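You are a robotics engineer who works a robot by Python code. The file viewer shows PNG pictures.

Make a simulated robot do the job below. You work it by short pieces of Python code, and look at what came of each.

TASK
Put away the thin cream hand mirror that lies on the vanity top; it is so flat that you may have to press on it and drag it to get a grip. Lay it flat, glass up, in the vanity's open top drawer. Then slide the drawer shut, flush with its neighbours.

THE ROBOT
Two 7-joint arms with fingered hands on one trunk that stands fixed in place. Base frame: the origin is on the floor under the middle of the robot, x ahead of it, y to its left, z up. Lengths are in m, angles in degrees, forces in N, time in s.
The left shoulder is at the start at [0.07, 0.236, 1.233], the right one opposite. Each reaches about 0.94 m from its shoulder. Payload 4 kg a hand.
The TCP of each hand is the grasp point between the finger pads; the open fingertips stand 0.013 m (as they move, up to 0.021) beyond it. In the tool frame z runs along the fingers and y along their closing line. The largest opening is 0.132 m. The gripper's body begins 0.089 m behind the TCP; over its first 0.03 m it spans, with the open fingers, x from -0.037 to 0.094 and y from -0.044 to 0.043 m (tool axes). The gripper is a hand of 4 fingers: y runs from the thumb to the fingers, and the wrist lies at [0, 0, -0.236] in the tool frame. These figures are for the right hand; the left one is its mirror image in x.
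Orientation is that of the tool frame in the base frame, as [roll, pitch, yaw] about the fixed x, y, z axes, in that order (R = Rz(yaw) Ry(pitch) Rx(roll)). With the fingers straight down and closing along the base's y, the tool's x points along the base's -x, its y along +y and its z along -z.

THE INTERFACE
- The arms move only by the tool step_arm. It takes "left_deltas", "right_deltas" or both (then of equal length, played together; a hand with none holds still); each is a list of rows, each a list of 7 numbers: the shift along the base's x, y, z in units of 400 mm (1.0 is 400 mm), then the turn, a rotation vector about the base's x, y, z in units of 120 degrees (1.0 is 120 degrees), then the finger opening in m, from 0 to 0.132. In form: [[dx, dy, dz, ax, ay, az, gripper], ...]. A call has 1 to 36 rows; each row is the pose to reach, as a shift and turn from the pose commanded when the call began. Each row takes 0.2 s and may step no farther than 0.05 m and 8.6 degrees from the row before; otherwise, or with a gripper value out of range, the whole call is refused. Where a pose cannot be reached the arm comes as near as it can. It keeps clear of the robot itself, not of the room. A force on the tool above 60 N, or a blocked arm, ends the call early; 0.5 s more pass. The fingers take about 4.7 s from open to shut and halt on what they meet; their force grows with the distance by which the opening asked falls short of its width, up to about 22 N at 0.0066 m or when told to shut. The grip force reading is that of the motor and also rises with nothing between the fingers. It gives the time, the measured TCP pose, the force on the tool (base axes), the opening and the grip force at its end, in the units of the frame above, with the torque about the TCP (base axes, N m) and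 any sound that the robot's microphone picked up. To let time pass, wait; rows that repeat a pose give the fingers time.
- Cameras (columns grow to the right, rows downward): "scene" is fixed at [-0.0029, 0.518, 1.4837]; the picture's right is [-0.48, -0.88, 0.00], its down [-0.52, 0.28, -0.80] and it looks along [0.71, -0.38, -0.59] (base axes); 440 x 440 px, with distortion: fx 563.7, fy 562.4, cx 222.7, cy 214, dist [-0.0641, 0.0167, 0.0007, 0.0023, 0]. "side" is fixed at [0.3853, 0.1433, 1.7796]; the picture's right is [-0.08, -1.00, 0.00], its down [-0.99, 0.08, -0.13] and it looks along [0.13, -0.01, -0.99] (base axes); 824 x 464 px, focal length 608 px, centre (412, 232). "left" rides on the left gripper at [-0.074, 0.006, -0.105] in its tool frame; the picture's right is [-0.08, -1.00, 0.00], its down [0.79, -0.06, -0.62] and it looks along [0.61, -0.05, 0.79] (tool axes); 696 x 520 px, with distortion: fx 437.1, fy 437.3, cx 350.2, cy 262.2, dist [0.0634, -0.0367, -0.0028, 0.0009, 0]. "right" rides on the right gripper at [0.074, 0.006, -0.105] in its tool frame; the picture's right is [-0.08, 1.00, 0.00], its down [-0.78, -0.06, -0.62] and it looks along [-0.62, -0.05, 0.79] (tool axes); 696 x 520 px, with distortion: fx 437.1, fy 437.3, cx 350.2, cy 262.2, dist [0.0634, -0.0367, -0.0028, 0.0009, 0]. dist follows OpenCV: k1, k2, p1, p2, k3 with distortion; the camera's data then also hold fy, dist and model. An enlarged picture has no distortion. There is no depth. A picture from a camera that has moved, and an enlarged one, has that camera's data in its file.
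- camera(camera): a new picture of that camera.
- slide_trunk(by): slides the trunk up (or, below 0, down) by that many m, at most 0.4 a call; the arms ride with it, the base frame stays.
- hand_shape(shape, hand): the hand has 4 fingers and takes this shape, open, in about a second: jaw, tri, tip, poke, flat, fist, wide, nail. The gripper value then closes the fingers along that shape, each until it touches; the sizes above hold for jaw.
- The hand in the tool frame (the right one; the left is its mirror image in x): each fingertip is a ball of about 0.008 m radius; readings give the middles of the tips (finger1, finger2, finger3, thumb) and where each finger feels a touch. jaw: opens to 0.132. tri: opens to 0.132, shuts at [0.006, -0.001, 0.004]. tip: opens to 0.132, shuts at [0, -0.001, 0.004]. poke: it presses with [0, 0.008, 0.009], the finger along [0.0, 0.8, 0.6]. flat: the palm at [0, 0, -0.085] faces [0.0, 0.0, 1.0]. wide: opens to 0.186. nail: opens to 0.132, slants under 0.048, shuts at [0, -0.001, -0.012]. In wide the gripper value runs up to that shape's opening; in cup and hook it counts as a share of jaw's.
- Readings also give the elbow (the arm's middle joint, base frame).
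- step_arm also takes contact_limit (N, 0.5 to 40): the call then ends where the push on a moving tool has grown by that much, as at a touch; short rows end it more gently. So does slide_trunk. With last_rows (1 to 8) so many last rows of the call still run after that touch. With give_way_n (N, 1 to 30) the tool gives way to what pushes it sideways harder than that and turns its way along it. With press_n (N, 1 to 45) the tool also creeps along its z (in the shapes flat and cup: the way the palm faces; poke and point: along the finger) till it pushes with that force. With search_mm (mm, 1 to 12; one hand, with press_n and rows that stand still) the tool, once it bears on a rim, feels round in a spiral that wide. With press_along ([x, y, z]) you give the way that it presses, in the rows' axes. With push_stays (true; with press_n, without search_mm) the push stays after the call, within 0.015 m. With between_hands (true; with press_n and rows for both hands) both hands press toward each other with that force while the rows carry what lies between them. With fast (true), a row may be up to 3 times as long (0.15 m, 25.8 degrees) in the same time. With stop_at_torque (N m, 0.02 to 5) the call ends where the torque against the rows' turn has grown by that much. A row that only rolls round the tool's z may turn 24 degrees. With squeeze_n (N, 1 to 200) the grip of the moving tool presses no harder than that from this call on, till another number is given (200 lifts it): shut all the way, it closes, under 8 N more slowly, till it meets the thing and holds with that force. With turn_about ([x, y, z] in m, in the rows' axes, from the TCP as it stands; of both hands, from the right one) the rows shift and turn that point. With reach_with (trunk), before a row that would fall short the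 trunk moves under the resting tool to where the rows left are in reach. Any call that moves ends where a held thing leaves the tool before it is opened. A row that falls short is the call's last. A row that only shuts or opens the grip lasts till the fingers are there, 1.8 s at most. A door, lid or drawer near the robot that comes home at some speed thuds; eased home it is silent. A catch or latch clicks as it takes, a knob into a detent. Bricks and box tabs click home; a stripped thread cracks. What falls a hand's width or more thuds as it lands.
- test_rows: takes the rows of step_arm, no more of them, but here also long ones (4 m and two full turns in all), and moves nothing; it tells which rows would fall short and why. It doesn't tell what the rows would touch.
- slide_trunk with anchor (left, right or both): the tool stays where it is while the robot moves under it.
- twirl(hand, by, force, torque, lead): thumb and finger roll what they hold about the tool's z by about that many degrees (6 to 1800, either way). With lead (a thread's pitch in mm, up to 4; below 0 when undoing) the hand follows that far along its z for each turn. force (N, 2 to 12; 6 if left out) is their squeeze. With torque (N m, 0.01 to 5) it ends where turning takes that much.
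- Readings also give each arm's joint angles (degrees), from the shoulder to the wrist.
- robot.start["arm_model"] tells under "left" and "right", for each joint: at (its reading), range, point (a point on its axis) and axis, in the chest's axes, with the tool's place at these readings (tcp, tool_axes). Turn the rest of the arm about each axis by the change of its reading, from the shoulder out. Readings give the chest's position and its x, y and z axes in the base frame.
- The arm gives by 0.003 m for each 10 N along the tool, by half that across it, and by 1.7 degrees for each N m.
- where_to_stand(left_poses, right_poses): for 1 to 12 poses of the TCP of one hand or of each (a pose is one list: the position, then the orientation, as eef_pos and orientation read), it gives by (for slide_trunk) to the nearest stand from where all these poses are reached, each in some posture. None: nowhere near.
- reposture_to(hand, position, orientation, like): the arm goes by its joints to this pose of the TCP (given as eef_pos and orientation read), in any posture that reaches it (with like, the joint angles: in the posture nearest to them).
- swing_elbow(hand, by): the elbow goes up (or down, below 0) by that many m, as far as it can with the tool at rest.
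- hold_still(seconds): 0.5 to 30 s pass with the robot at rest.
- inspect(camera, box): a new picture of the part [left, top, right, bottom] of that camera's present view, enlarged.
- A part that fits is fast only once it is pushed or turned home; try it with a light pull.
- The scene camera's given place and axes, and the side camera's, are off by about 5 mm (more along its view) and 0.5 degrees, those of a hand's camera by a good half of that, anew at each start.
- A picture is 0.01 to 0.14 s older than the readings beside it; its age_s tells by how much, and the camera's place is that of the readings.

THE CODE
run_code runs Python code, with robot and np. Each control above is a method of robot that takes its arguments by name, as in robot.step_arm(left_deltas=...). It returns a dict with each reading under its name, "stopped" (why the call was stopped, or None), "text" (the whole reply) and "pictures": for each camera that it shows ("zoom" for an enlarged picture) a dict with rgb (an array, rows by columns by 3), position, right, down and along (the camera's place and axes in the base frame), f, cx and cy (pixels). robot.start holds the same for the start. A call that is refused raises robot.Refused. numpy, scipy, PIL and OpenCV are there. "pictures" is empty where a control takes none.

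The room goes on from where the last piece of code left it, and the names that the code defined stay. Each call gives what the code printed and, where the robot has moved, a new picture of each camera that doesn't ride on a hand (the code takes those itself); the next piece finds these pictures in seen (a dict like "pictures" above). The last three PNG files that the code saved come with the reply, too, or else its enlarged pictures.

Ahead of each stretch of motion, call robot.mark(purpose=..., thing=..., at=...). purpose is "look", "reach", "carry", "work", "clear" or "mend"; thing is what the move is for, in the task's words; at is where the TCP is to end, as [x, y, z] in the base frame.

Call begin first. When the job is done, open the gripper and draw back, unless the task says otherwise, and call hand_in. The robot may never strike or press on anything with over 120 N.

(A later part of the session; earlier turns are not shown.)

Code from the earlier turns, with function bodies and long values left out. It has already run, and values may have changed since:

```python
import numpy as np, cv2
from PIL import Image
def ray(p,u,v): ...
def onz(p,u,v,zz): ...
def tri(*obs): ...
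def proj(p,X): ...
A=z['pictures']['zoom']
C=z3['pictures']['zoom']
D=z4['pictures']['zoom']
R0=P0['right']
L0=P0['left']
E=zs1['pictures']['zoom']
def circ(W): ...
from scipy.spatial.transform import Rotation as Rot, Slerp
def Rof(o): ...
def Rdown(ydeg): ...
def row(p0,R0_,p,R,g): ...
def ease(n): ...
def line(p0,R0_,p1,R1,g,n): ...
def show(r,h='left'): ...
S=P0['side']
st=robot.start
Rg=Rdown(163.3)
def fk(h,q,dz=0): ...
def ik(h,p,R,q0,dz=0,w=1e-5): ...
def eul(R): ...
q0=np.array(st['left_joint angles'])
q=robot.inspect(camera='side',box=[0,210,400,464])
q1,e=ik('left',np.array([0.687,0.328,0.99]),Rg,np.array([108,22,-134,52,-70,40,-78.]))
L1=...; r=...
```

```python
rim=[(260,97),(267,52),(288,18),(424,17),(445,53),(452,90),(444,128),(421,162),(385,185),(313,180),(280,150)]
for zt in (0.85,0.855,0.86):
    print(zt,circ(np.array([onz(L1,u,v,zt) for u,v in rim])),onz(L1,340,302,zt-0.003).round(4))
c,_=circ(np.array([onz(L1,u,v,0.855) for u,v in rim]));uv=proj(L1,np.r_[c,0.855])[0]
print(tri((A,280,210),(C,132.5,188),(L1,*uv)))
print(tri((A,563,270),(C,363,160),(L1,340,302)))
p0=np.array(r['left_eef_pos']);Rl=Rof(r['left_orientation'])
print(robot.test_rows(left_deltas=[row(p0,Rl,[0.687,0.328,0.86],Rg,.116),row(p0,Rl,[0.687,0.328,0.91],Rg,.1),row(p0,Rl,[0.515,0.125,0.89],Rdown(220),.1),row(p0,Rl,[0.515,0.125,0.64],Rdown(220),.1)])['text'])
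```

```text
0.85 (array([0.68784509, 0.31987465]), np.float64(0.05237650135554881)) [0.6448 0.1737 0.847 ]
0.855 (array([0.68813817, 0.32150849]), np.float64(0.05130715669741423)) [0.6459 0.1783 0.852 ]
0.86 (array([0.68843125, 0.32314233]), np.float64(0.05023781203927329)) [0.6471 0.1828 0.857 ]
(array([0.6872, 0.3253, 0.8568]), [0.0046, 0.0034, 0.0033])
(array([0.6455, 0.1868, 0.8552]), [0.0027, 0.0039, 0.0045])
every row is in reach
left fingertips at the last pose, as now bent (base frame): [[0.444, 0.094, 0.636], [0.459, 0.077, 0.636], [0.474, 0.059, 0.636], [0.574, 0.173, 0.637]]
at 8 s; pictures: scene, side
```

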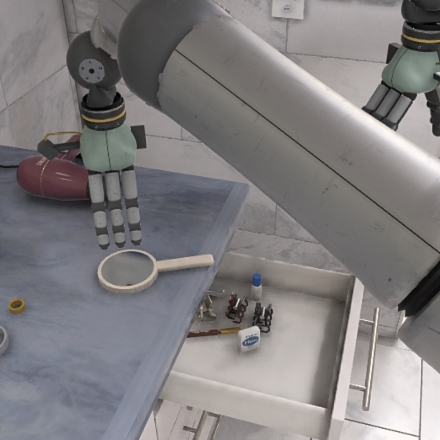

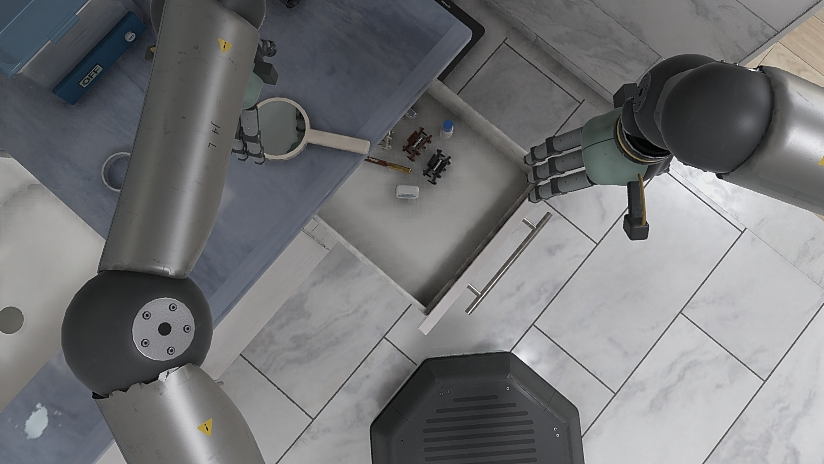

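```python
robot.mark(purpose='reach',thing='hand mirror',at=[0.687,0.3235,0.863])
r=robot.step_arm(left_deltas=line(p0,Rl,[0.687,0.3235,0.884],Rg,0.114,7));show(r)
L2=robot.camera(camera='left')['pictures']['left'];Image.fromarray(L2['rgb']).save('a.png')
q=robot.inspect(camera='scene',box=[80,215,190,325]);Image.fromarray(q['pictures']['zoom']['rgb']).resize((880,880),Image.LANCZOS).save('b.png')
```

```text
stopped None t 9.7
  left_eef_pos [0.6893, 0.3241, 0.885]
  left_orientation [180.0, 0.1, -106.8]
  left_force [-0.6, -0.3, -0.5]
  left_torque [0.05, 0.03, 0.0]
  left_gripper_width 0.1124
  left_gripper_force 0.0
  left_shape jaw
  left_fingertips [[-0.0231, 0.0652, 0.0055], [-0.0004, 0.0653, 0.0058], [0.0227, 0.0647, 0.0044], [-0.0002, -0.0665, 0.0038]]
  left_joint angles [99.2, 21.6, -130.2, 47.2, -67.0, 30.7, -77.9]
  left_elbow [0.3996, 0.3405, 1.266]
at 10 s; pictures: scene, side, a.png, b.png
```

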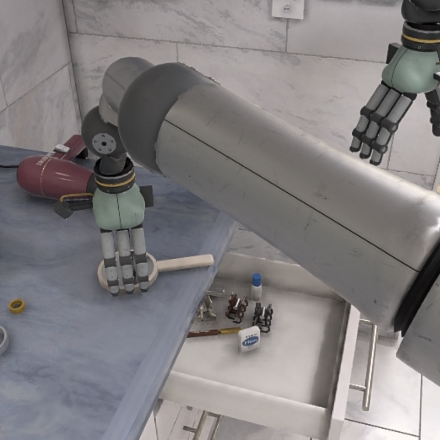

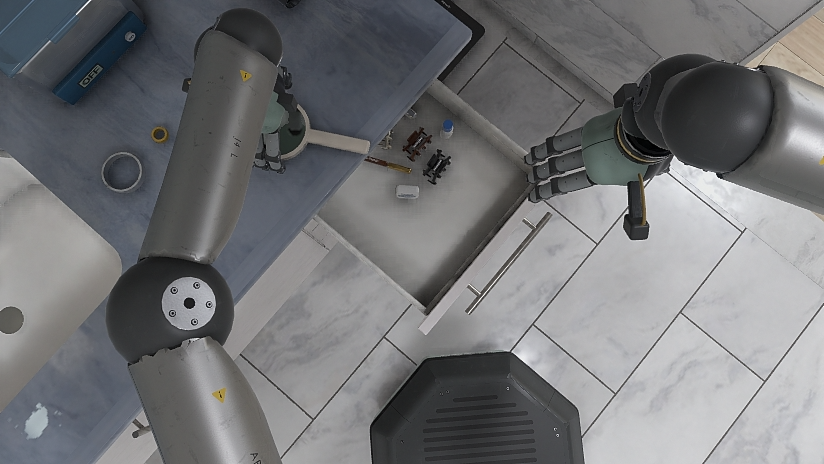

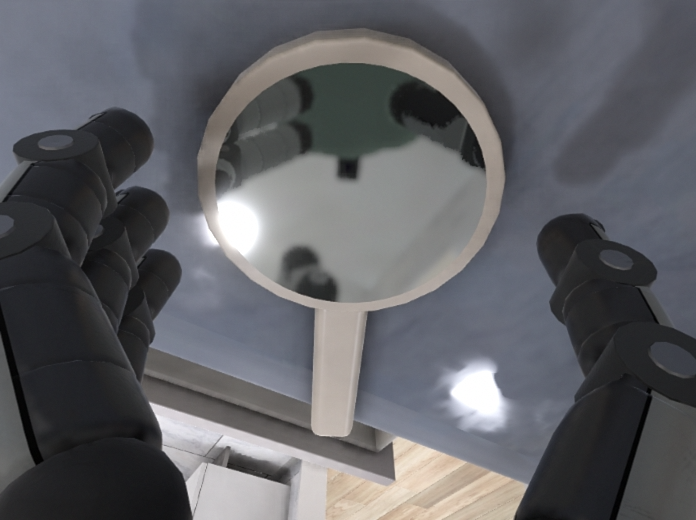

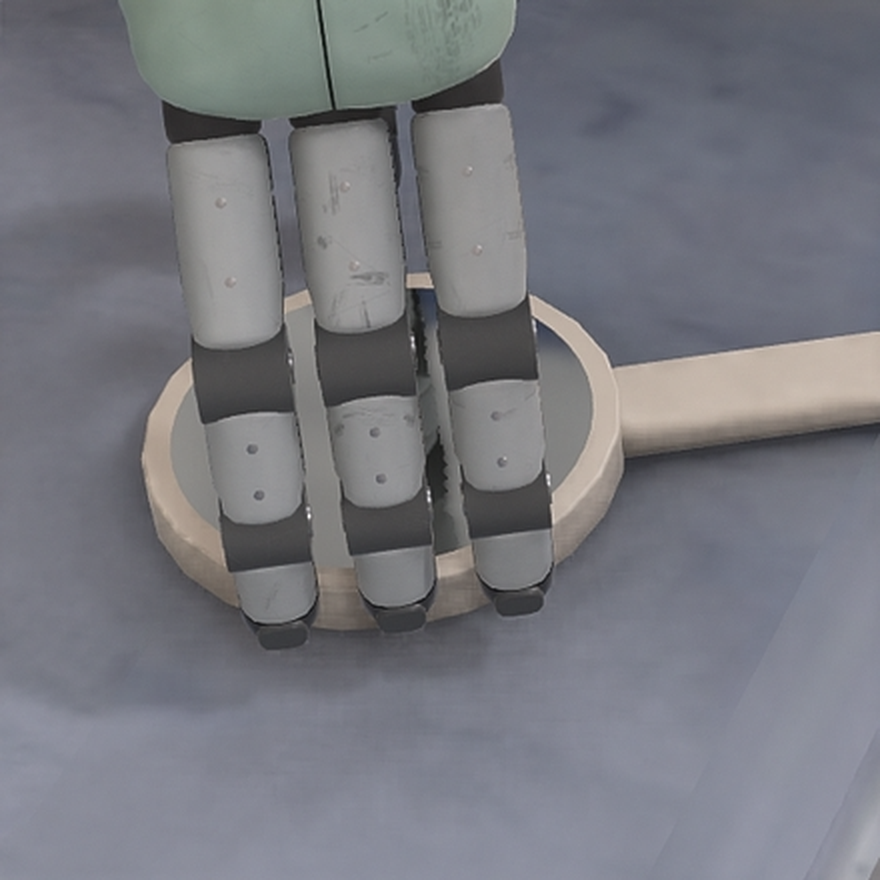

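```python
g2=[(215,180),(235,120),(290,76),(350,63),(410,76),(465,120),(487,180),(470,238),(420,284),(350,302),(280,285),(232,237)]
g1=[(271,95),(285,45),(320,15),(357,8),(395,17),(428,50),(441,95),(428,141),(395,172),(352,182),(310,169),(281,137)]
for zt in (0.845,0.85,0.855,0.86):
    print(zt,circ(np.array([onz(L2,u,v,zt) for u,v in g2])),circ(np.array([onz(L1,u,v,zt) for u,v in g1])))
print(tri((L1,340,302),(L2,331,435)))
print(circ(np.array([onz(E,u,v,0.855) for u,v in [(58,255),(222,90),(388,250),(222,410)]])))
p=np.array(r['left_eef_pos']);Rl=Rof(r['left_orientation'])
tips=p+Rl.apply(r['left_fingertips']);print(tips,proj(L2,tips))
```

```text
0.845 (array([0.6872848 , 0.31121416]), np.float64(0.050685765192605974)) (array([0.68723673, 0.31716205]), np.float64(0.04740161009738549))
0.85 (array([0.68791503, 0.31411922]), np.float64(0.04895113941599256)) (array([0.68753612, 0.31881747]), np.float64(0.04645319853080964))
0.855 (array([0.68854525, 0.31702428]), np.float64(0.047216513639383534)) (array([0.6878355 , 0.32047289]), np.float64(0.04550478696423831))
0.86 (array([0.68917548, 0.31992934]), np.float64(0.04548188786277041)) (array([0.68813489, 0.32212832]), np.float64(0.04455637539765514))
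(array([0.6499, 0.191 , 0.8661]), [0.0007, 0.0007])
(array([0.68935564, 0.3300349 ]), np.float64(0.04469037913169541))
[[0.63356217 0.36506811 0.87954033]
 [0.62690558 0.34336639 0.87920071]
 [0.62080264 0.32107659 0.88056039]
 [0.75302147 0.3050772  0.88120035]] [[105.03213055 135.49901819]
 [126.52931639 209.94404299]
 [143.91556814 273.51734689]
 [565.6147661  243.15065296]]
at 10 s; pictures: none, as the robot has not moved
```

```python
rows=[[-0.0005/0.4,-0.0015/0.4,-d/0.4,0,0,0,0.114] for d in (0.005,0.009,0.012,0.014,0.016,0.018,0.020,0.022,0.024,0.026,0.028,0.030,0.032)]
r=robot.step_arm(left_deltas=rows,contact_limit=2.5);print(r['text'])
L3=robot.camera(camera='left')['pictures']['left'];Image.fromarray(L3['rgb']).save('a.png')
q=robot.inspect(camera='scene',box=[80,215,190,325]);Image.fromarray(q['pictures']['zoom']['rgb']).resize((880,880),Image.LANCZOS).save('b.png')
```

```text
time: 11.8
left_eef_pos: [0.6864, 0.3209, 0.8678]
left_orientation: [180.0, 0.1, -106.8]
left_force: [0.7, -0.2, 0.4]
left_torque: [0.0, 0.02, 0.01]
left_gripper_width: 0.1121
left_gripper_force: 0.0
left_shape: jaw
left_fingertips: [[-0.0231, 0.0652, 0.0055], [-0.0004, 0.0653, 0.0058], [0.0227, 0.0647, 0.0044], [-0.0004, -0.0668, 0.0026]]
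left_joint angles: [96.0, 21.8, -126.2, 45.5, -68.2, 27.2, -79.5]
left_elbow: [0.4023, 0.343, 1.2536]
right_eef_pos: [0.5354, -0.0904, 1.0732]
right_orientation: [-180.0, -0.1, 179.9]
right_force: [-0.2, 0.1, -0.1]
right_torque: [0.01, -0.01, -0.03]
right_gripper_width: 0.1318
right_gripper_force: 0.0
right_shape: jaw
right_fingertips: [[0.0229, 0.074, 0.0048], [-0.0001, 0.0738, 0.0051], [-0.0234, 0.0736, 0.0044], [0.0005, -0.0753, 0.0042]]
right_joint angles: [119.5, 20.1, -106.0, 93.1, -83.5, 27.3, 70.7]
right_elbow: [0.3669, -0.3285, 1.3932]
left joints allow a turn about the tool's z of: [100.0, -270.0]
trunk travel left (down, up): [-0.715, 0.225]
chest position: [0.0022, 0.0002, 1.2363]
chest axes: [[1.0, 0.0, -0.0021], [0.0, 1.0, -0.0002], [0.0021, 0.0002, 1.0]]
stopped in row 8 (left hand): the force on the tool changed by as much as was asked; the commanded pose now lies on the row's line, as far along as the tool got
at 12 s; pictures: scene, side, a.png, b.png
```

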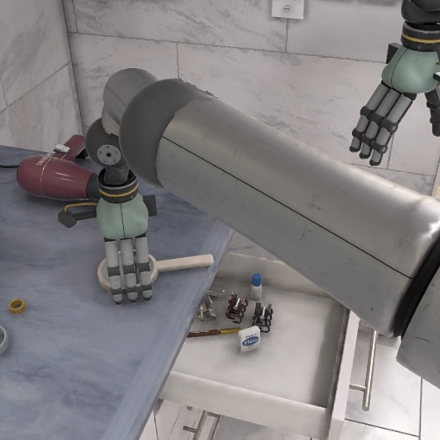

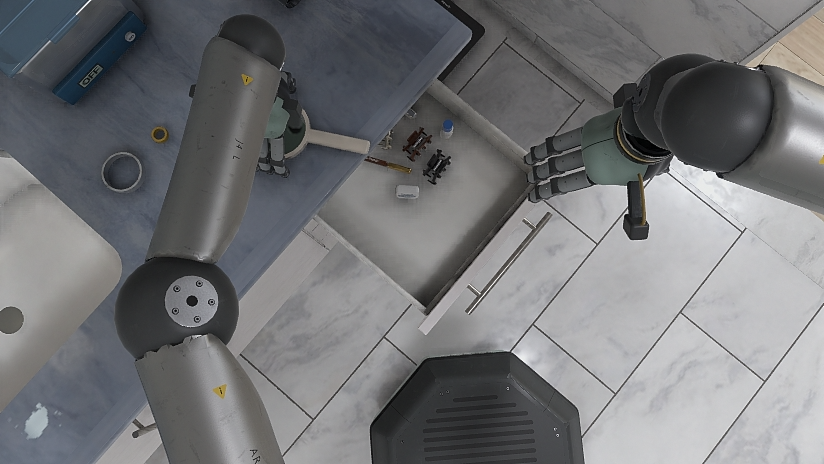

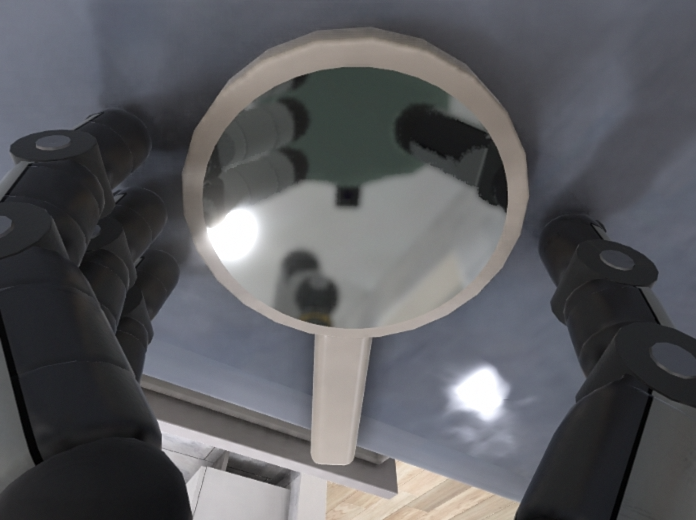

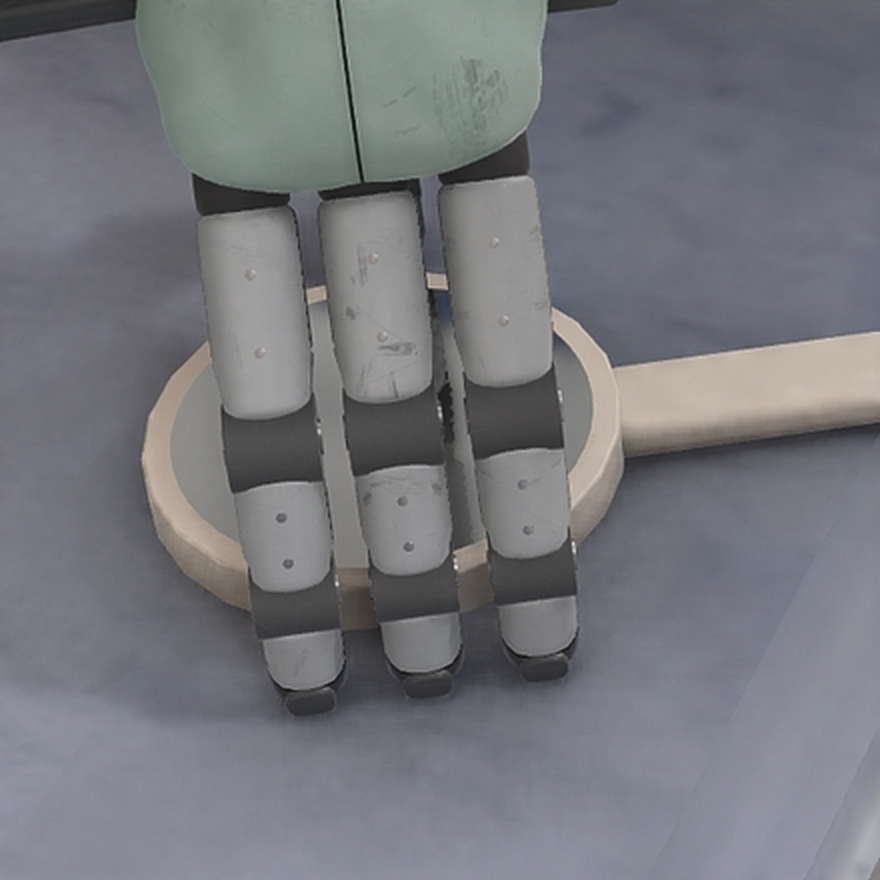

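```python
s=[0.001/0.4,0.001/0.4,-0.001/0.4,0,0,0]
r=robot.step_arm(left_deltas=[s+[0.114],s+[0.085],s+[0.085]],press_n=2,squeeze_n=14);print(r['text'])
L4=robot.camera(camera='left')['pictures']['left'];Image.fromarray(L4['rgb']).save('a.png')
q=robot.inspect(camera='scene',box=[80,215,190,325]);Image.fromarray(q['pictures']['zoom']['rgb']).resize((880,880),Image.LANCZOS).save('b.png')
```

```text
time: 13.7
left_eef_pos: [0.6885, 0.3228, 0.8694]
left_orientation: [179.9, 0.0, -106.8]
left_force: [-1.7, -1.1, 1.7]
left_mean force: [-0.83, -0.02, 2.71]
left_torque: [0.03, 0.14, 0.03]
left_gripper_width: 0.0882
left_gripper_force: 12.9
left_shape: jaw
left_fingertips: [[-0.0229, 0.0514, 0.0046], [-0.0003, 0.054, 0.0052], [0.023, 0.0493, 0.0047], [-0.0003, -0.0561, 0.0034]]
left_touch: [[-0.0212, 0.0481, 0.008], [-0.0012, 0.0491, 0.0052], [0.0205, 0.0458, 0.009], [-0.0016, -0.049, 0.0049]]
left_joint angles: [95.9, 21.2, -126.7, 44.3, -68.4, 28.1, -80.0]
left_elbow: [0.4016, 0.337, 1.2504]
right_eef_pos: [0.5354, -0.0905, 1.0733]
right_orientation: [-180.0, -0.1, 179.9]
right_force: [-0.2, 0.2, 0.1]
right_mean force: [-0.51, 0.0, -0.17]
right_torque: [0.02, 0.02, 0.03]
right_gripper_width: 0.1318
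right_gripper_force: 0.2
right_shape: jaw
right_fingertips: [[0.0229, 0.074, 0.0048], [-0.0001, 0.0738, 0.0051], [-0.0234, 0.0736, 0.0044], [0.0005, -0.0753, 0.0042]]
right_joint angles: [119.5, 20.1, -106.0, 93.1, -83.5, 27.3, 70.6]
right_elbow: [0.3669, -0.3285, 1.3932]
left joints allow a turn about the tool's z of: [100.0, -270.0]
trunk travel left (down, up): [-0.715, 0.225]
chest position: [0.002, 0.0001, 1.2364]
chest axes: [[1.0, 0.0, -0.0019], [0.0, 1.0, -0.0001], [0.0019, 0.0001, 1.0]]
at 14 s; pictures: scene, side, a.png, b.png
```

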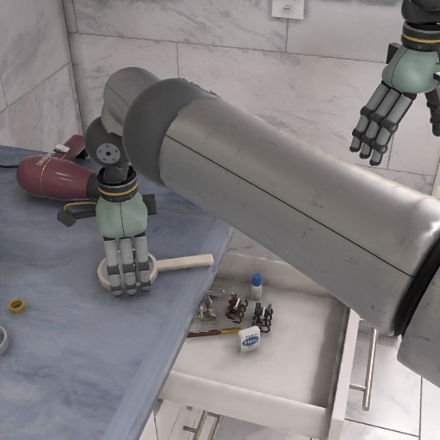

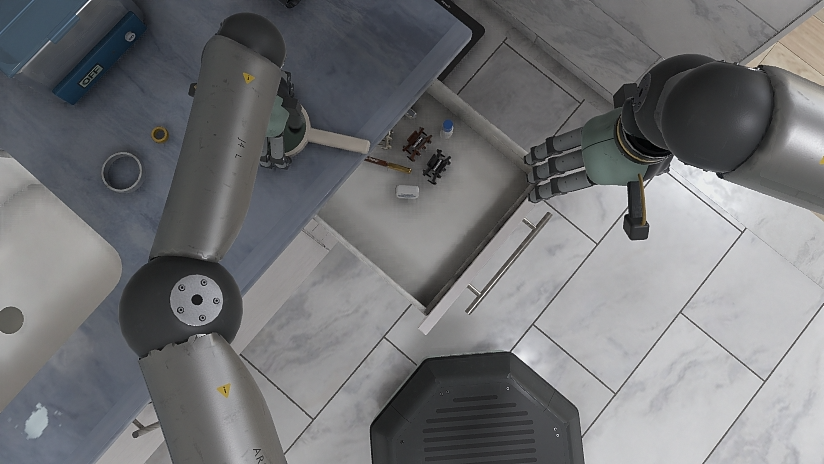

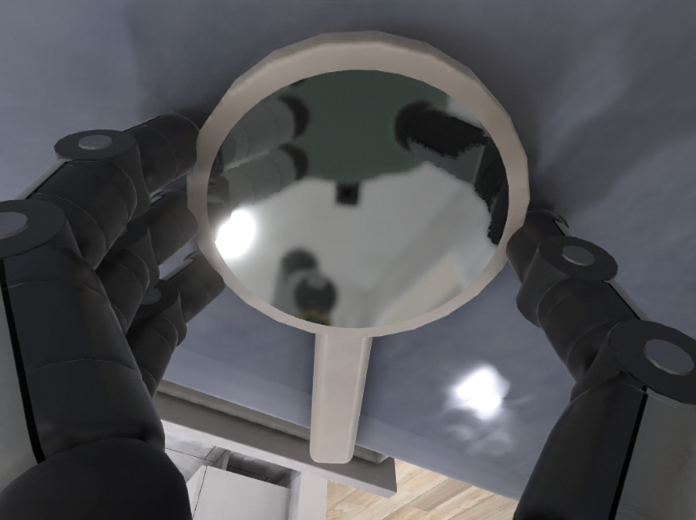

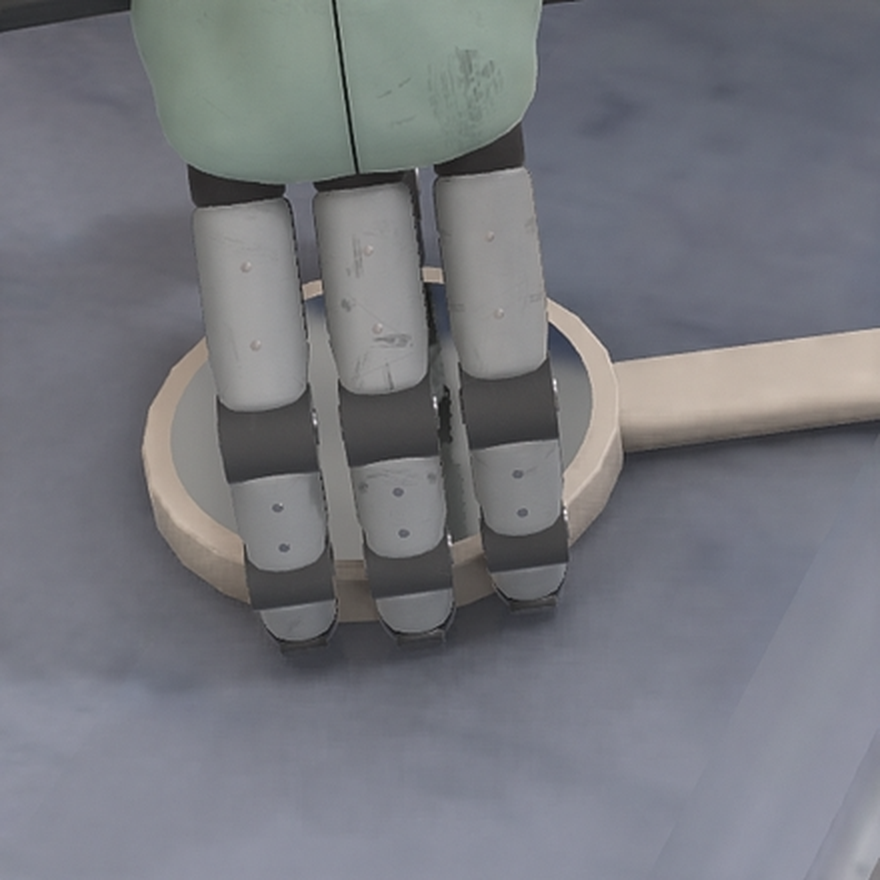

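```python
robot.mark(purpose='carry',thing='hand mirror',at=[0.512,0.122,0.65])
r=robot.step_arm(left_deltas=[[0,0,d/0.4,0,0,0,0.085] for d in (0.003,0.008,0.015,0.023,0.03)]);show(r)
L5=robot.camera(camera='left')['pictures']['left'];Image.fromarray(L5['rgb']).save('a.png')
q=robot.inspect(camera='scene',box=[80,190,230,340]);Image.fromarray(q['pictures']['zoom']['rgb']).resize((880,880),Image.LANCZOS).save('b.png')
```

```text
stopped None t 15.2
  left_eef_pos [0.6884, 0.323, 0.8971]
  left_orientation [180.0, 0.1, -106.8]
  left_force [-0.2, 0.4, -1.5]
  left_torque [0.03, 0.0, -0.02]
  left_gripper_width 0.0868
  left_gripper_force 7.0
  left_shape jaw
  left_fingertips [[-0.0229, 0.0514, 0.0046], [-0.0003, 0.054, 0.0052], [0.0236, 0.0477, 0.0052], [0.0003, -0.0581, 0.0041]]
  left_touch [[-0.021, 0.0451, 0.0055], [-0.0006, 0.0475, 0.0056], [0.0203, 0.0422, 0.0061], [-0.0011, -0.0504, 0.0039]]
  left_joint angles [99.0, 22.1, -126.2, 46.3, -70.7, 28.3, -80.3]
  left_elbow [0.3992, 0.3413, 1.2674]
at 15 s; pictures: scene, side, a.png, b.png
```

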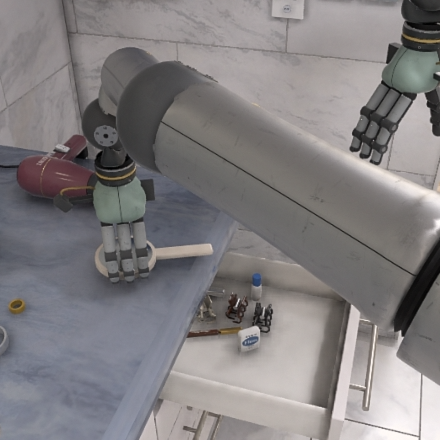

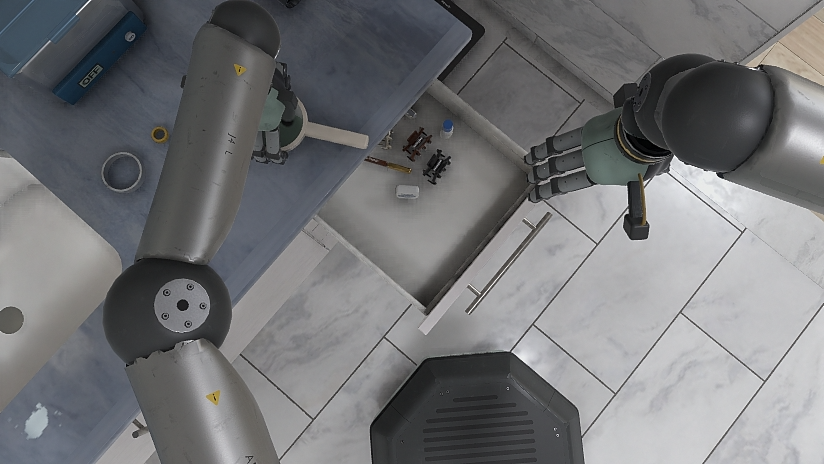

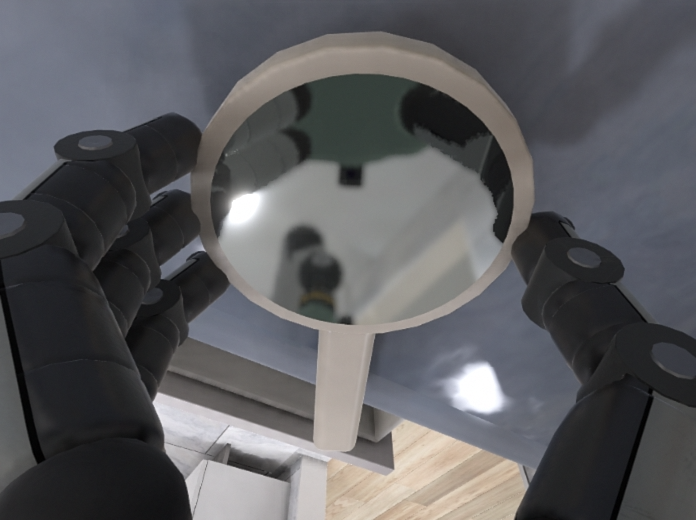

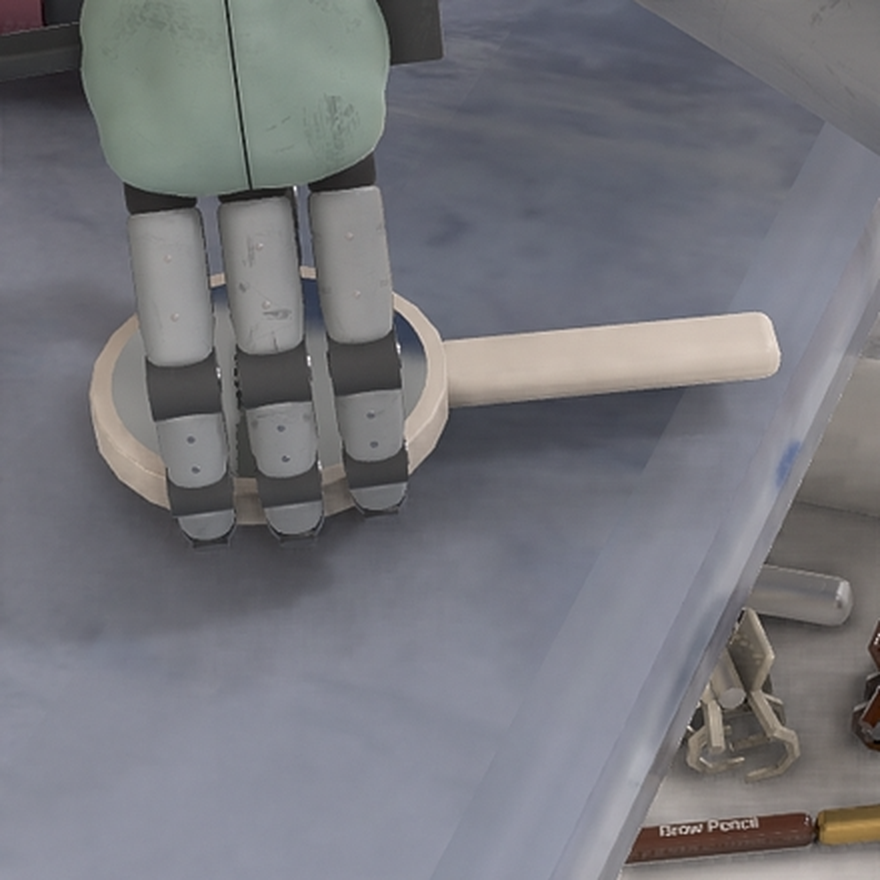

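```python
U=np.array([.7071,.7071,0]);V=np.array([.7071,-.7071,0]);O=np.array([0.39,0.116,0])
def uv_(X): X=np.array(X)-O;return np.array([X@U,X@V,X[...,2]]).T.round(4)
def resample(P,s):
    P=np.array(P);d=np.r_[0,np.cumsum(np.linalg.norm(np.diff(P,axis=0),axis=1))];return np.stack([np.interp(s*d[-1],d,P[:,i]) for i in range(3)],1)
def bez(a,b,c,n=20):
    t=np.linspace(0,1,n)[:,None];return (1-t)**2*np.array(a)+2*t*(1-t)*np.array(b)+t**2*np.array(c)
p0=np.array(r['left_eef_pos']);Rl=Rof(r['left_orientation'])
T=np.array([0.519,0.125,0.745]);K=np.array([T[0],T[1],p0[2]]);d=(p0-K)/np.linalg.norm(p0-K)
P=np.vstack([p0,bez(K+d*0.10,K,K-[0,0,0.08]),T])
n=22;s=ease(n);PP=resample(P,s)
Rp=Rdown(221);sl=Slerp([0,1],Rot.concatenate([Rl,Rp]));sr=np.r_[ease(16),np.ones(n-16)]
rows=[row(p0,Rl,PP[i],sl(min(sr[i],1)),0.079) for i in range(n)]
print(uv_(PP))
t=robot.test_rows(left_deltas=rows)['text'];print(t)
if 'every row' in t:
    robot.mark(purpose='carry',thing='hand mirror',at=[0.519,0.125,0.65])
    r=robot.step_arm(left_deltas=rows,squeeze_n=13);show(r)
    L6=robot.camera(camera='left')['pictures']['left'];Image.fromarray(L6['rgb']).save('a.png')
    R6=robot.camera(camera='right')['pictures']['right'];Image.fromarray(R6['rgb']).save('b.png')
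```

```text
[[0.3554 0.0648 0.8971]
 [0.3497 0.0652 0.8971]
 [0.3403 0.066  0.8971]
 [0.3274 0.067  0.8971]
 [0.3112 0.0682 0.8971]
 [0.2921 0.0697 0.8971]
 [0.2706 0.0714 0.8971]
 [0.2469 0.0732 0.8971]
 [0.2216 0.0752 0.8971]
 [0.1953 0.0772 0.8971]
 [0.1685 0.0793 0.8951]
 [0.1425 0.0814 0.8884]
 [0.12   0.0831 0.875 ]
 [0.105  0.0843 0.8548]
 [0.0986 0.0848 0.832 ]
 [0.0976 0.0849 0.8104]
 [0.0976 0.0849 0.7913]
 [0.0976 0.0849 0.7751]
 [0.0976 0.0849 0.7621]
 [0.0976 0.0849 0.7527]
 [0.0976 0.0849 0.7469]
 [0.0976 0.0849 0.745 ]]
every row is in reach
left fingertips at the last pose, as now bent (base frame): [[0.466, 0.108, 0.741], [0.479, 0.089, 0.742], [0.499, 0.075, 0.742], [0.563, 0.162, 0.743]]
stopped None t 19.9
  left_eef_pos [0.5193, 0.1221, 0.7473]
  left_orientation [179.9, -0.4, -48.9]
  left_force [0.5, -0.1, -1.4]
  left_torque [0.02, 0.0, 0.01]
  left_gripper_width 0.0851
  left_gripper_force 13.5
  left_shape jaw
  left_fingertips [[-0.0227, 0.0501, 0.0049], [-0.0011, 0.0531, 0.0049], [0.0236, 0.0471, 0.0063], [-0.0004, -0.0566, 0.0026]]
  left_touch [[-0.0201, 0.045, 0.0054], [-0.001, 0.0479, 0.0054], [0.02, 0.041, 0.0061], [-0.0002, -0.0511, 0.0041]]
  left_joint angles [85.1, 22.8, -116.0, 88.6, -61.6, -4.0, 16.9]
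  left_elbow [0.3969, 0.3444, 1.1964]
at 20 s; pictures: scene, side, a.png, b.png
```

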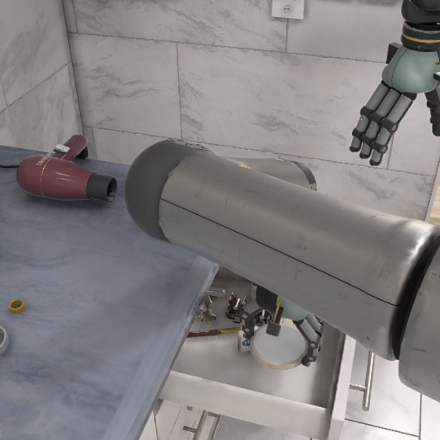

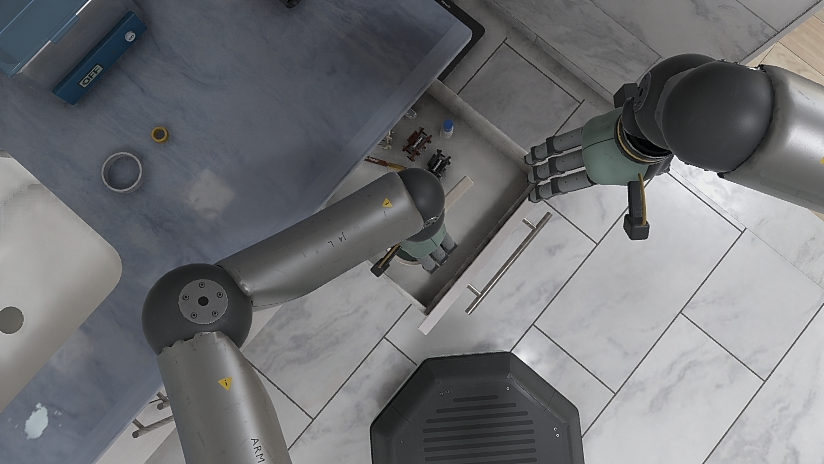

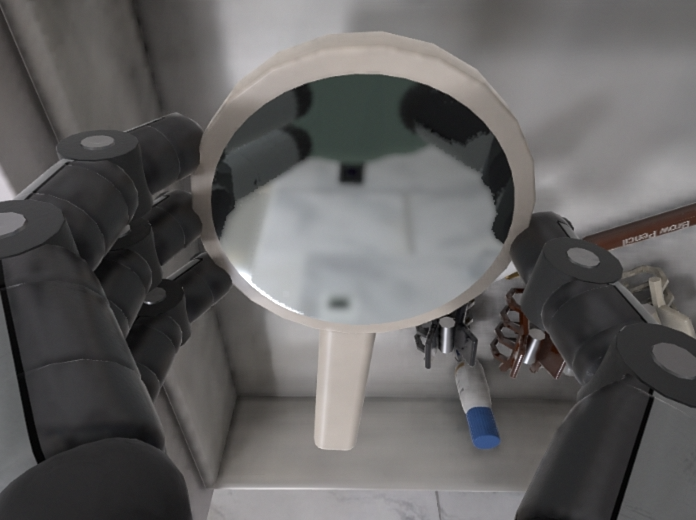

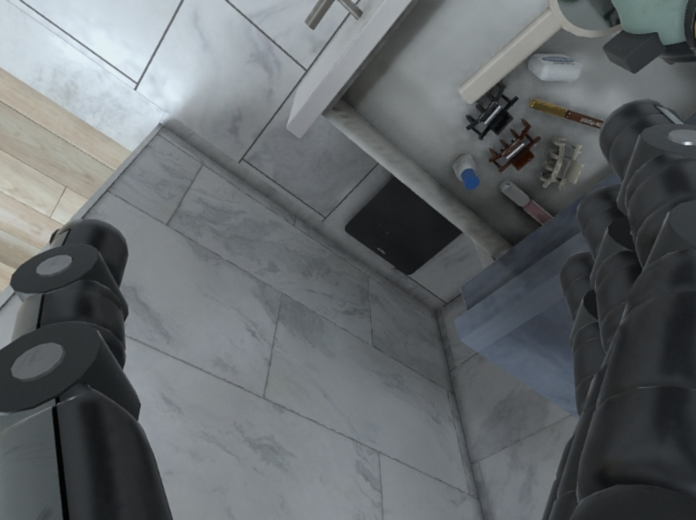

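```python
print(tri((A,808,198),(D,197,152),(R0,471,181),(L6,487,441)))
print(tri((R0,471,181),(L6,487,441)))
X,e=tri((L6,238,397),(D,345,196),(L1,372,340));print(X,e,uv_(X))
X,e=tri((L6,215,487),(D,354,154),(L1,376,381));print(X,e,uv_(X))
for zz in (0.63,0.64):
  for u,v in [(238,397),(155,70),(418,335),(560,402)]: print(zz,uv_(onz(L6,u,v,zz)))
p0=np.array(r['left_eef_pos']);Rl=Rof(r['left_orientation']);print(uv_(p0),uv_(p0+Rl.apply([0.145,0,0])))
q=robot.inspect(camera='scene',box=[200,270,370,440]);Image.fromarray(q['pictures']['zoom']['rgb']).resize((880,880),Image.LANCZOS).save('a.png')
print(robot.test_rows(left_deltas=[[0,0,-0.11/0.4,0,0,0,0.079]])['text'])
```

```text
(array([0.7242, 0.0456, 0.691 ]), [0.0026, 0.0054, 0.0028, 0.0032])
(array([0.7271, 0.0446, 0.692 ]), [0.0012, 0.0012])
[ 0.6238 -0.1181  0.6259] [0.0049, 0.0055, 0.0007] [-2.000e-04  3.309e-01  6.259e-01]
[ 0.6245 -0.121   0.699 ] [0.0045, 0.0073, 0.0032] [-0.0018  0.3334  0.699 ]
0.63 [0.0024 0.3325 0.63  ]
0.63 [0.0029 0.0714 0.63  ]
0.63 [0.1469 0.2542 0.63  ]
0.63 [0.2747 0.3352 0.63  ]
0.64 [0.0066 0.3179 0.64  ]
0.64 [0.007  0.0687 0.64  ]
0.64 [0.1446 0.2432 0.64  ]
0.64 [0.2666 0.3206 0.64  ]
[0.0957 0.0871 0.7473] [0.0859 0.2318 0.7483]
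every row is in reach
left fingertips at the last pose, as now bent (base frame): [[0.467, 0.109, 0.631], [0.48, 0.089, 0.632], [0.499, 0.076, 0.632], [0.562, 0.162, 0.634]]
at 20 s; pictures: scene, side, a.png
```

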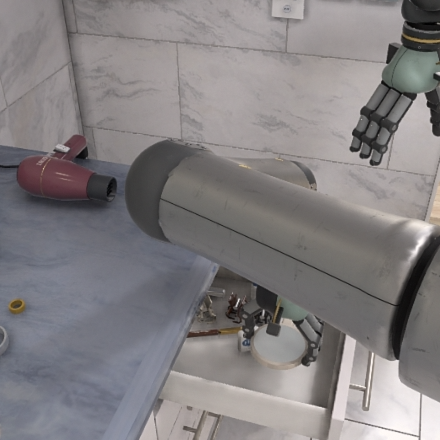

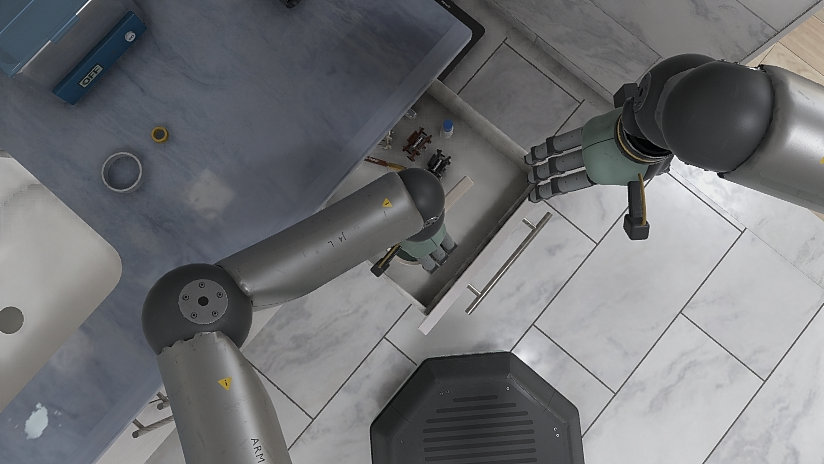

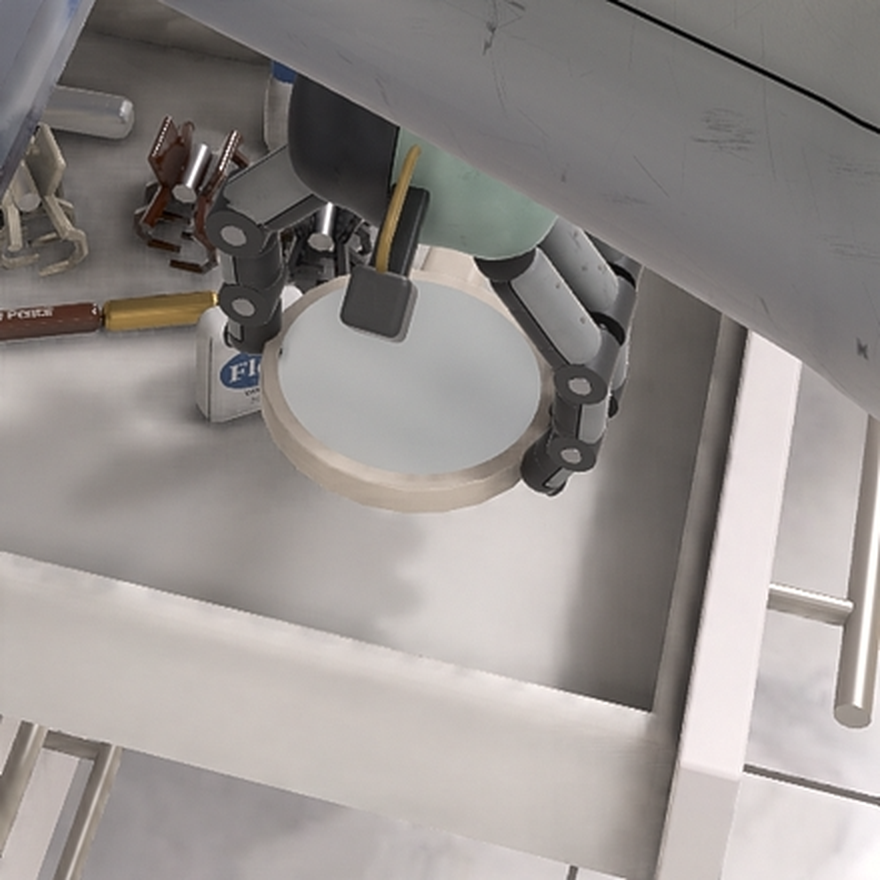

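```python
robot.mark(purpose='carry',thing='hand mirror',at=[0.517,0.126,0.645])
r=robot.step_arm(left_deltas=[[-0.002*s/0.4,0.002*s/0.4,-0.08*s/0.4,0,0,0,0.079] for s in (0.06,0.22,0.45,0.68,0.86,0.96,1.0)]);show(r)
if r['stopped'] is None:
    r=robot.step_arm(left_deltas=[[0,0,-d/0.4,0,0,0,0.079] for d in np.r_[0.004,0.008,np.arange(0.011,0.034,0.002)]],contact_limit=2.5);print(r['text'])
L7=robot.camera(camera='left')['pictures']['left'];Image.fromarray(L7['rgb']).save('a.png')
q=robot.inspect(camera='scene',box=[200,270,370,440]);Image.fromarray(q['pictures']['zoom']['rgb']).resize((880,880),Image.LANCZOS).save('b.png')
```

```text
stopped None t 22.2
  left_eef_pos [0.5184, 0.1269, 0.6647]
  left_orientation [179.9, -0.3, -48.9]
  left_force [-1.2, 0.2, -1.3]
  left_torque [-0.01, 0.0, 0.03]
  left_gripper_width 0.0851
  left_gripper_force 13.1
  left_shape jaw
  left_fingertips [[-0.0227, 0.0501, 0.0049], [-0.0011, 0.0531, 0.0049], [0.0236, 0.0471, 0.0063], [-0.0004, -0.0566, 0.0026]]
  left_touch [[-0.02, 0.0453, 0.0042], [-0.0009, 0.0485, 0.0052], [0.0196, 0.041, 0.0061], [-0.0017, -0.0508, 0.0045]]
  left_joint angles [76.4, 19.3, -118.7, 77.7, -54.6, -6.0, 10.9]
  left_elbow [0.3919, 0.323, 1.1433]
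time: 24.4
left_eef_pos: [0.5178, 0.1267, 0.6485]
left_orientation: [179.8, -0.4, -48.9]
left_force: [-1.1, 0.2, -0.2]
left_torque: [-0.07, -0.04, -0.01]
left_gripper_width: 0.0848
left_gripper_force: 13.7
left_shape: jaw
left_fingertips: [[-0.0227, 0.0501, 0.0049], [-0.0011, 0.0531, 0.0049], [0.0236, 0.0471, 0.0063], [-0.0004, -0.0566, 0.0026]]
left_touch: [[-0.0202, 0.0447, 0.0047], [-0.001, 0.0485, 0.005], [0.0199, 0.0401, 0.0053], [-0.0013, -0.0515, 0.0037]]
left_joint angles: [74.5, 18.4, -119.0, 75.0, -53.1, -6.0, 9.6]
left_elbow: [0.3905, 0.3208, 1.1317]
right_eef_pos: [0.5355, -0.0907, 1.0731]
right_orientation: [-180.0, -0.1, 179.9]
right_force: [-0.1, -0.1, 0.1]
right_torque: [0.0, -0.02, 0.0]
right_gripper_width: 0.1318
right_gripper_force: 0.0
right_shape: jaw
right_fingertips: [[0.0229, 0.074, 0.0048], [-0.0001, 0.0738, 0.0051], [-0.0234, 0.0736, 0.0044], [0.0005, -0.0753, 0.0042]]
right_joint angles: [119.4, 20.1, -106.0, 93.1, -83.4, 27.2, 70.7]
right_elbow: [0.3669, -0.3285, 1.3932]
left joints allow a turn about the tool's z of: [200.0, -350.0]
trunk travel left (down, up): [-0.716, 0.224]
chest position: [0.0024, -0.0003, 1.2376]
chest axes: [[1.0, 0.0, -0.002], [0.0, 1.0, -0.0001], [0.002, 0.0001, 1.0]]
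stopped in row 9 (left hand): the force on the tool changed by as much as was asked; the commanded pose now lies on the row's line, as far along as the tool got
at 24 s; pictures: scene, side, a.png, b.png
```

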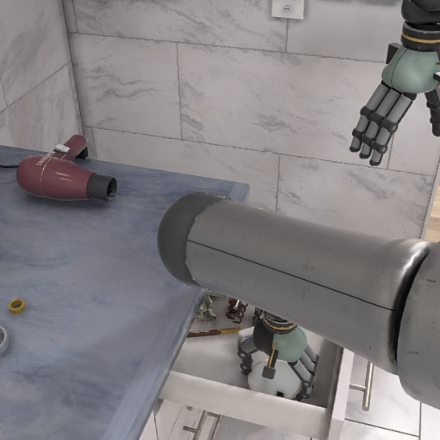

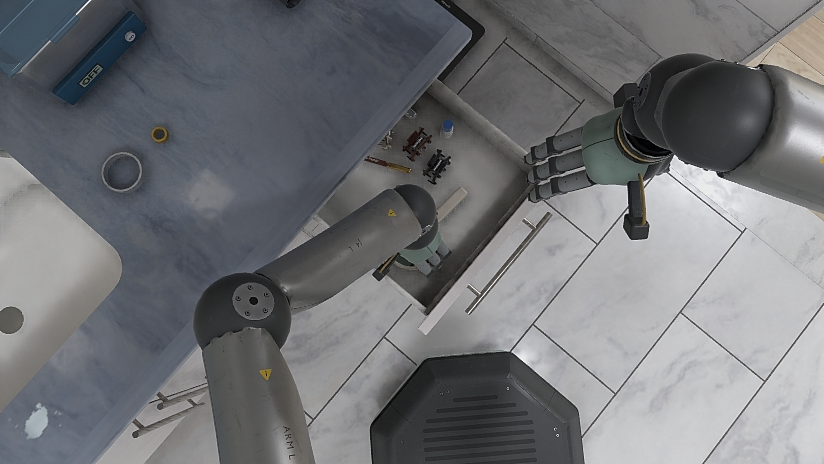

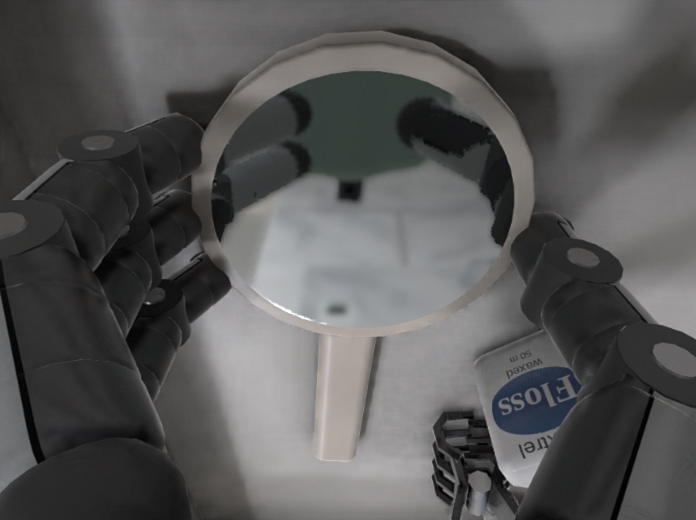

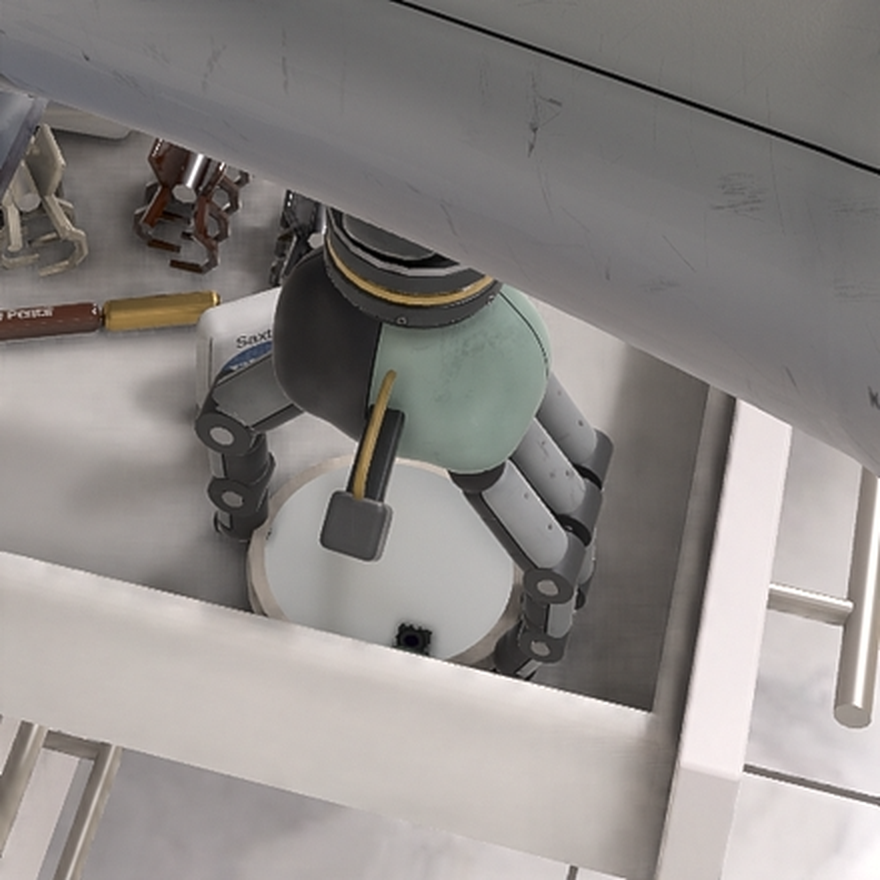

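```python
p0=np.array(r['left_eef_pos']);Rl=Rof(r['left_orientation'])
T=np.array([0.50,0.40,1.0]);K=np.array([p0[0]-0.005,p0[1],0.97])
P=np.vstack([p0,bez([p0[0],p0[1],0.80],K,T)])
n=20;PP=resample(P,ease(n))
rows=[[0,0,0,0,0,0,0.110]]+[row(p0,Rl,PP[i],Rl,0.110) for i in range(n)]
print(uv_(PP),np.linalg.norm(np.diff(PP,axis=0),axis=1).max())
t=robot.test_rows(left_deltas=rows)['text'];print(t)
if 'every row' in t:
    robot.mark(purpose='clear',thing='hand mirror',at=list(map(float,T)))
    r=robot.step_arm(left_deltas=rows);print(r['text'])
    q=robot.inspect(camera='side',box=[290,60,590,360]);Image.fromarray(q['pictures']['zoom']['rgb']).save('a.png')
    q=robot.inspect(camera='scene',box=[140,220,400,440]);Image.fromarray(q['pictures']['zoom']['rgb']).resize((880,880),Image.LANCZOS).save('b.png')
```

```text
[[ 0.0979  0.0828  0.6517]
 [ 0.0979  0.0828  0.6614]
 [ 0.0979  0.0828  0.6772]
 [ 0.0979  0.0828  0.6988]
 [ 0.0979  0.0828  0.7256]
 [ 0.0979  0.0828  0.7571]
 [ 0.0979  0.0828  0.7923]
 [ 0.099   0.0803  0.8303]
 [ 0.1058  0.0713  0.8688]
 [ 0.1195  0.0547  0.9037]
 [ 0.139   0.0323  0.9321]
 [ 0.1614  0.0068  0.9535]
 [ 0.1846 -0.0192  0.9691]
 [ 0.207  -0.0441  0.9801]
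 [ 0.2274 -0.0667  0.9877]
 [ 0.2451 -0.0862  0.9929]
 [ 0.2594 -0.102   0.9964]
 [ 0.27   -0.1136  0.9984]
 [ 0.2764 -0.1207  0.9996]
 [ 0.2786 -0.123   1.    ]] 0.041088929657283384
every row is in reach
left fingertips at the last pose, as now bent (base frame): [[0.447, 0.384, 0.995], [0.46, 0.365, 0.995], [0.48, 0.351, 0.995], [0.543, 0.437, 0.997]]
time: 30.9
left_eef_pos: [0.4983, 0.3992, 1.0015]
left_orientation: [179.9, -0.3, -48.9]
left_force: [0.3, -0.2, 0.0]
left_torque: [0.01, 0.04, -0.03]
left_gripper_width: 0.1098
left_gripper_force: 0.0
left_shape: jaw
left_fingertips: [[-0.0226, 0.0628, 0.0054], [0.0001, 0.0636, 0.0045], [0.023, 0.0631, 0.0046], [-0.0003, -0.0652, 0.0029]]
left_joint angles: [127.1, 59.7, -126.9, 102.7, -81.9, 16.5, -10.6]
left_elbow: [0.2392, 0.5271, 1.3395]
right_eef_pos: [0.5355, -0.09, 1.0732]
right_orientation: [-179.9, -0.1, 179.9]
right_force: [0.2, -0.3, -0.3]
right_torque: [-0.02, -0.03, -0.02]
right_gripper_width: 0.1318
right_gripper_force: 0.0
right_shape: jaw
right_fingertips: [[0.0229, 0.074, 0.0048], [-0.0001, 0.0738, 0.0051], [-0.0234, 0.0736, 0.0044], [0.0005, -0.0753, 0.0042]]
right_joint angles: [119.4, 20.1, -105.9, 93.0, -83.5, 27.1, 70.6]
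right_elbow: [0.3695, -0.3261, 1.3927]
left joints allow a turn about the tool's z of: [160.0, -180.0]
trunk travel left (down, up): [-0.716, 0.224]
chest position: [0.0028, 0.0014, 1.2372]
chest axes: [[1.0, 0.0, -0.0018], [0.0, 1.0, -0.0006], [0.0018, 0.0006, 1.0]]
at 31 s; pictures: scene, side, a.png, b.png
```

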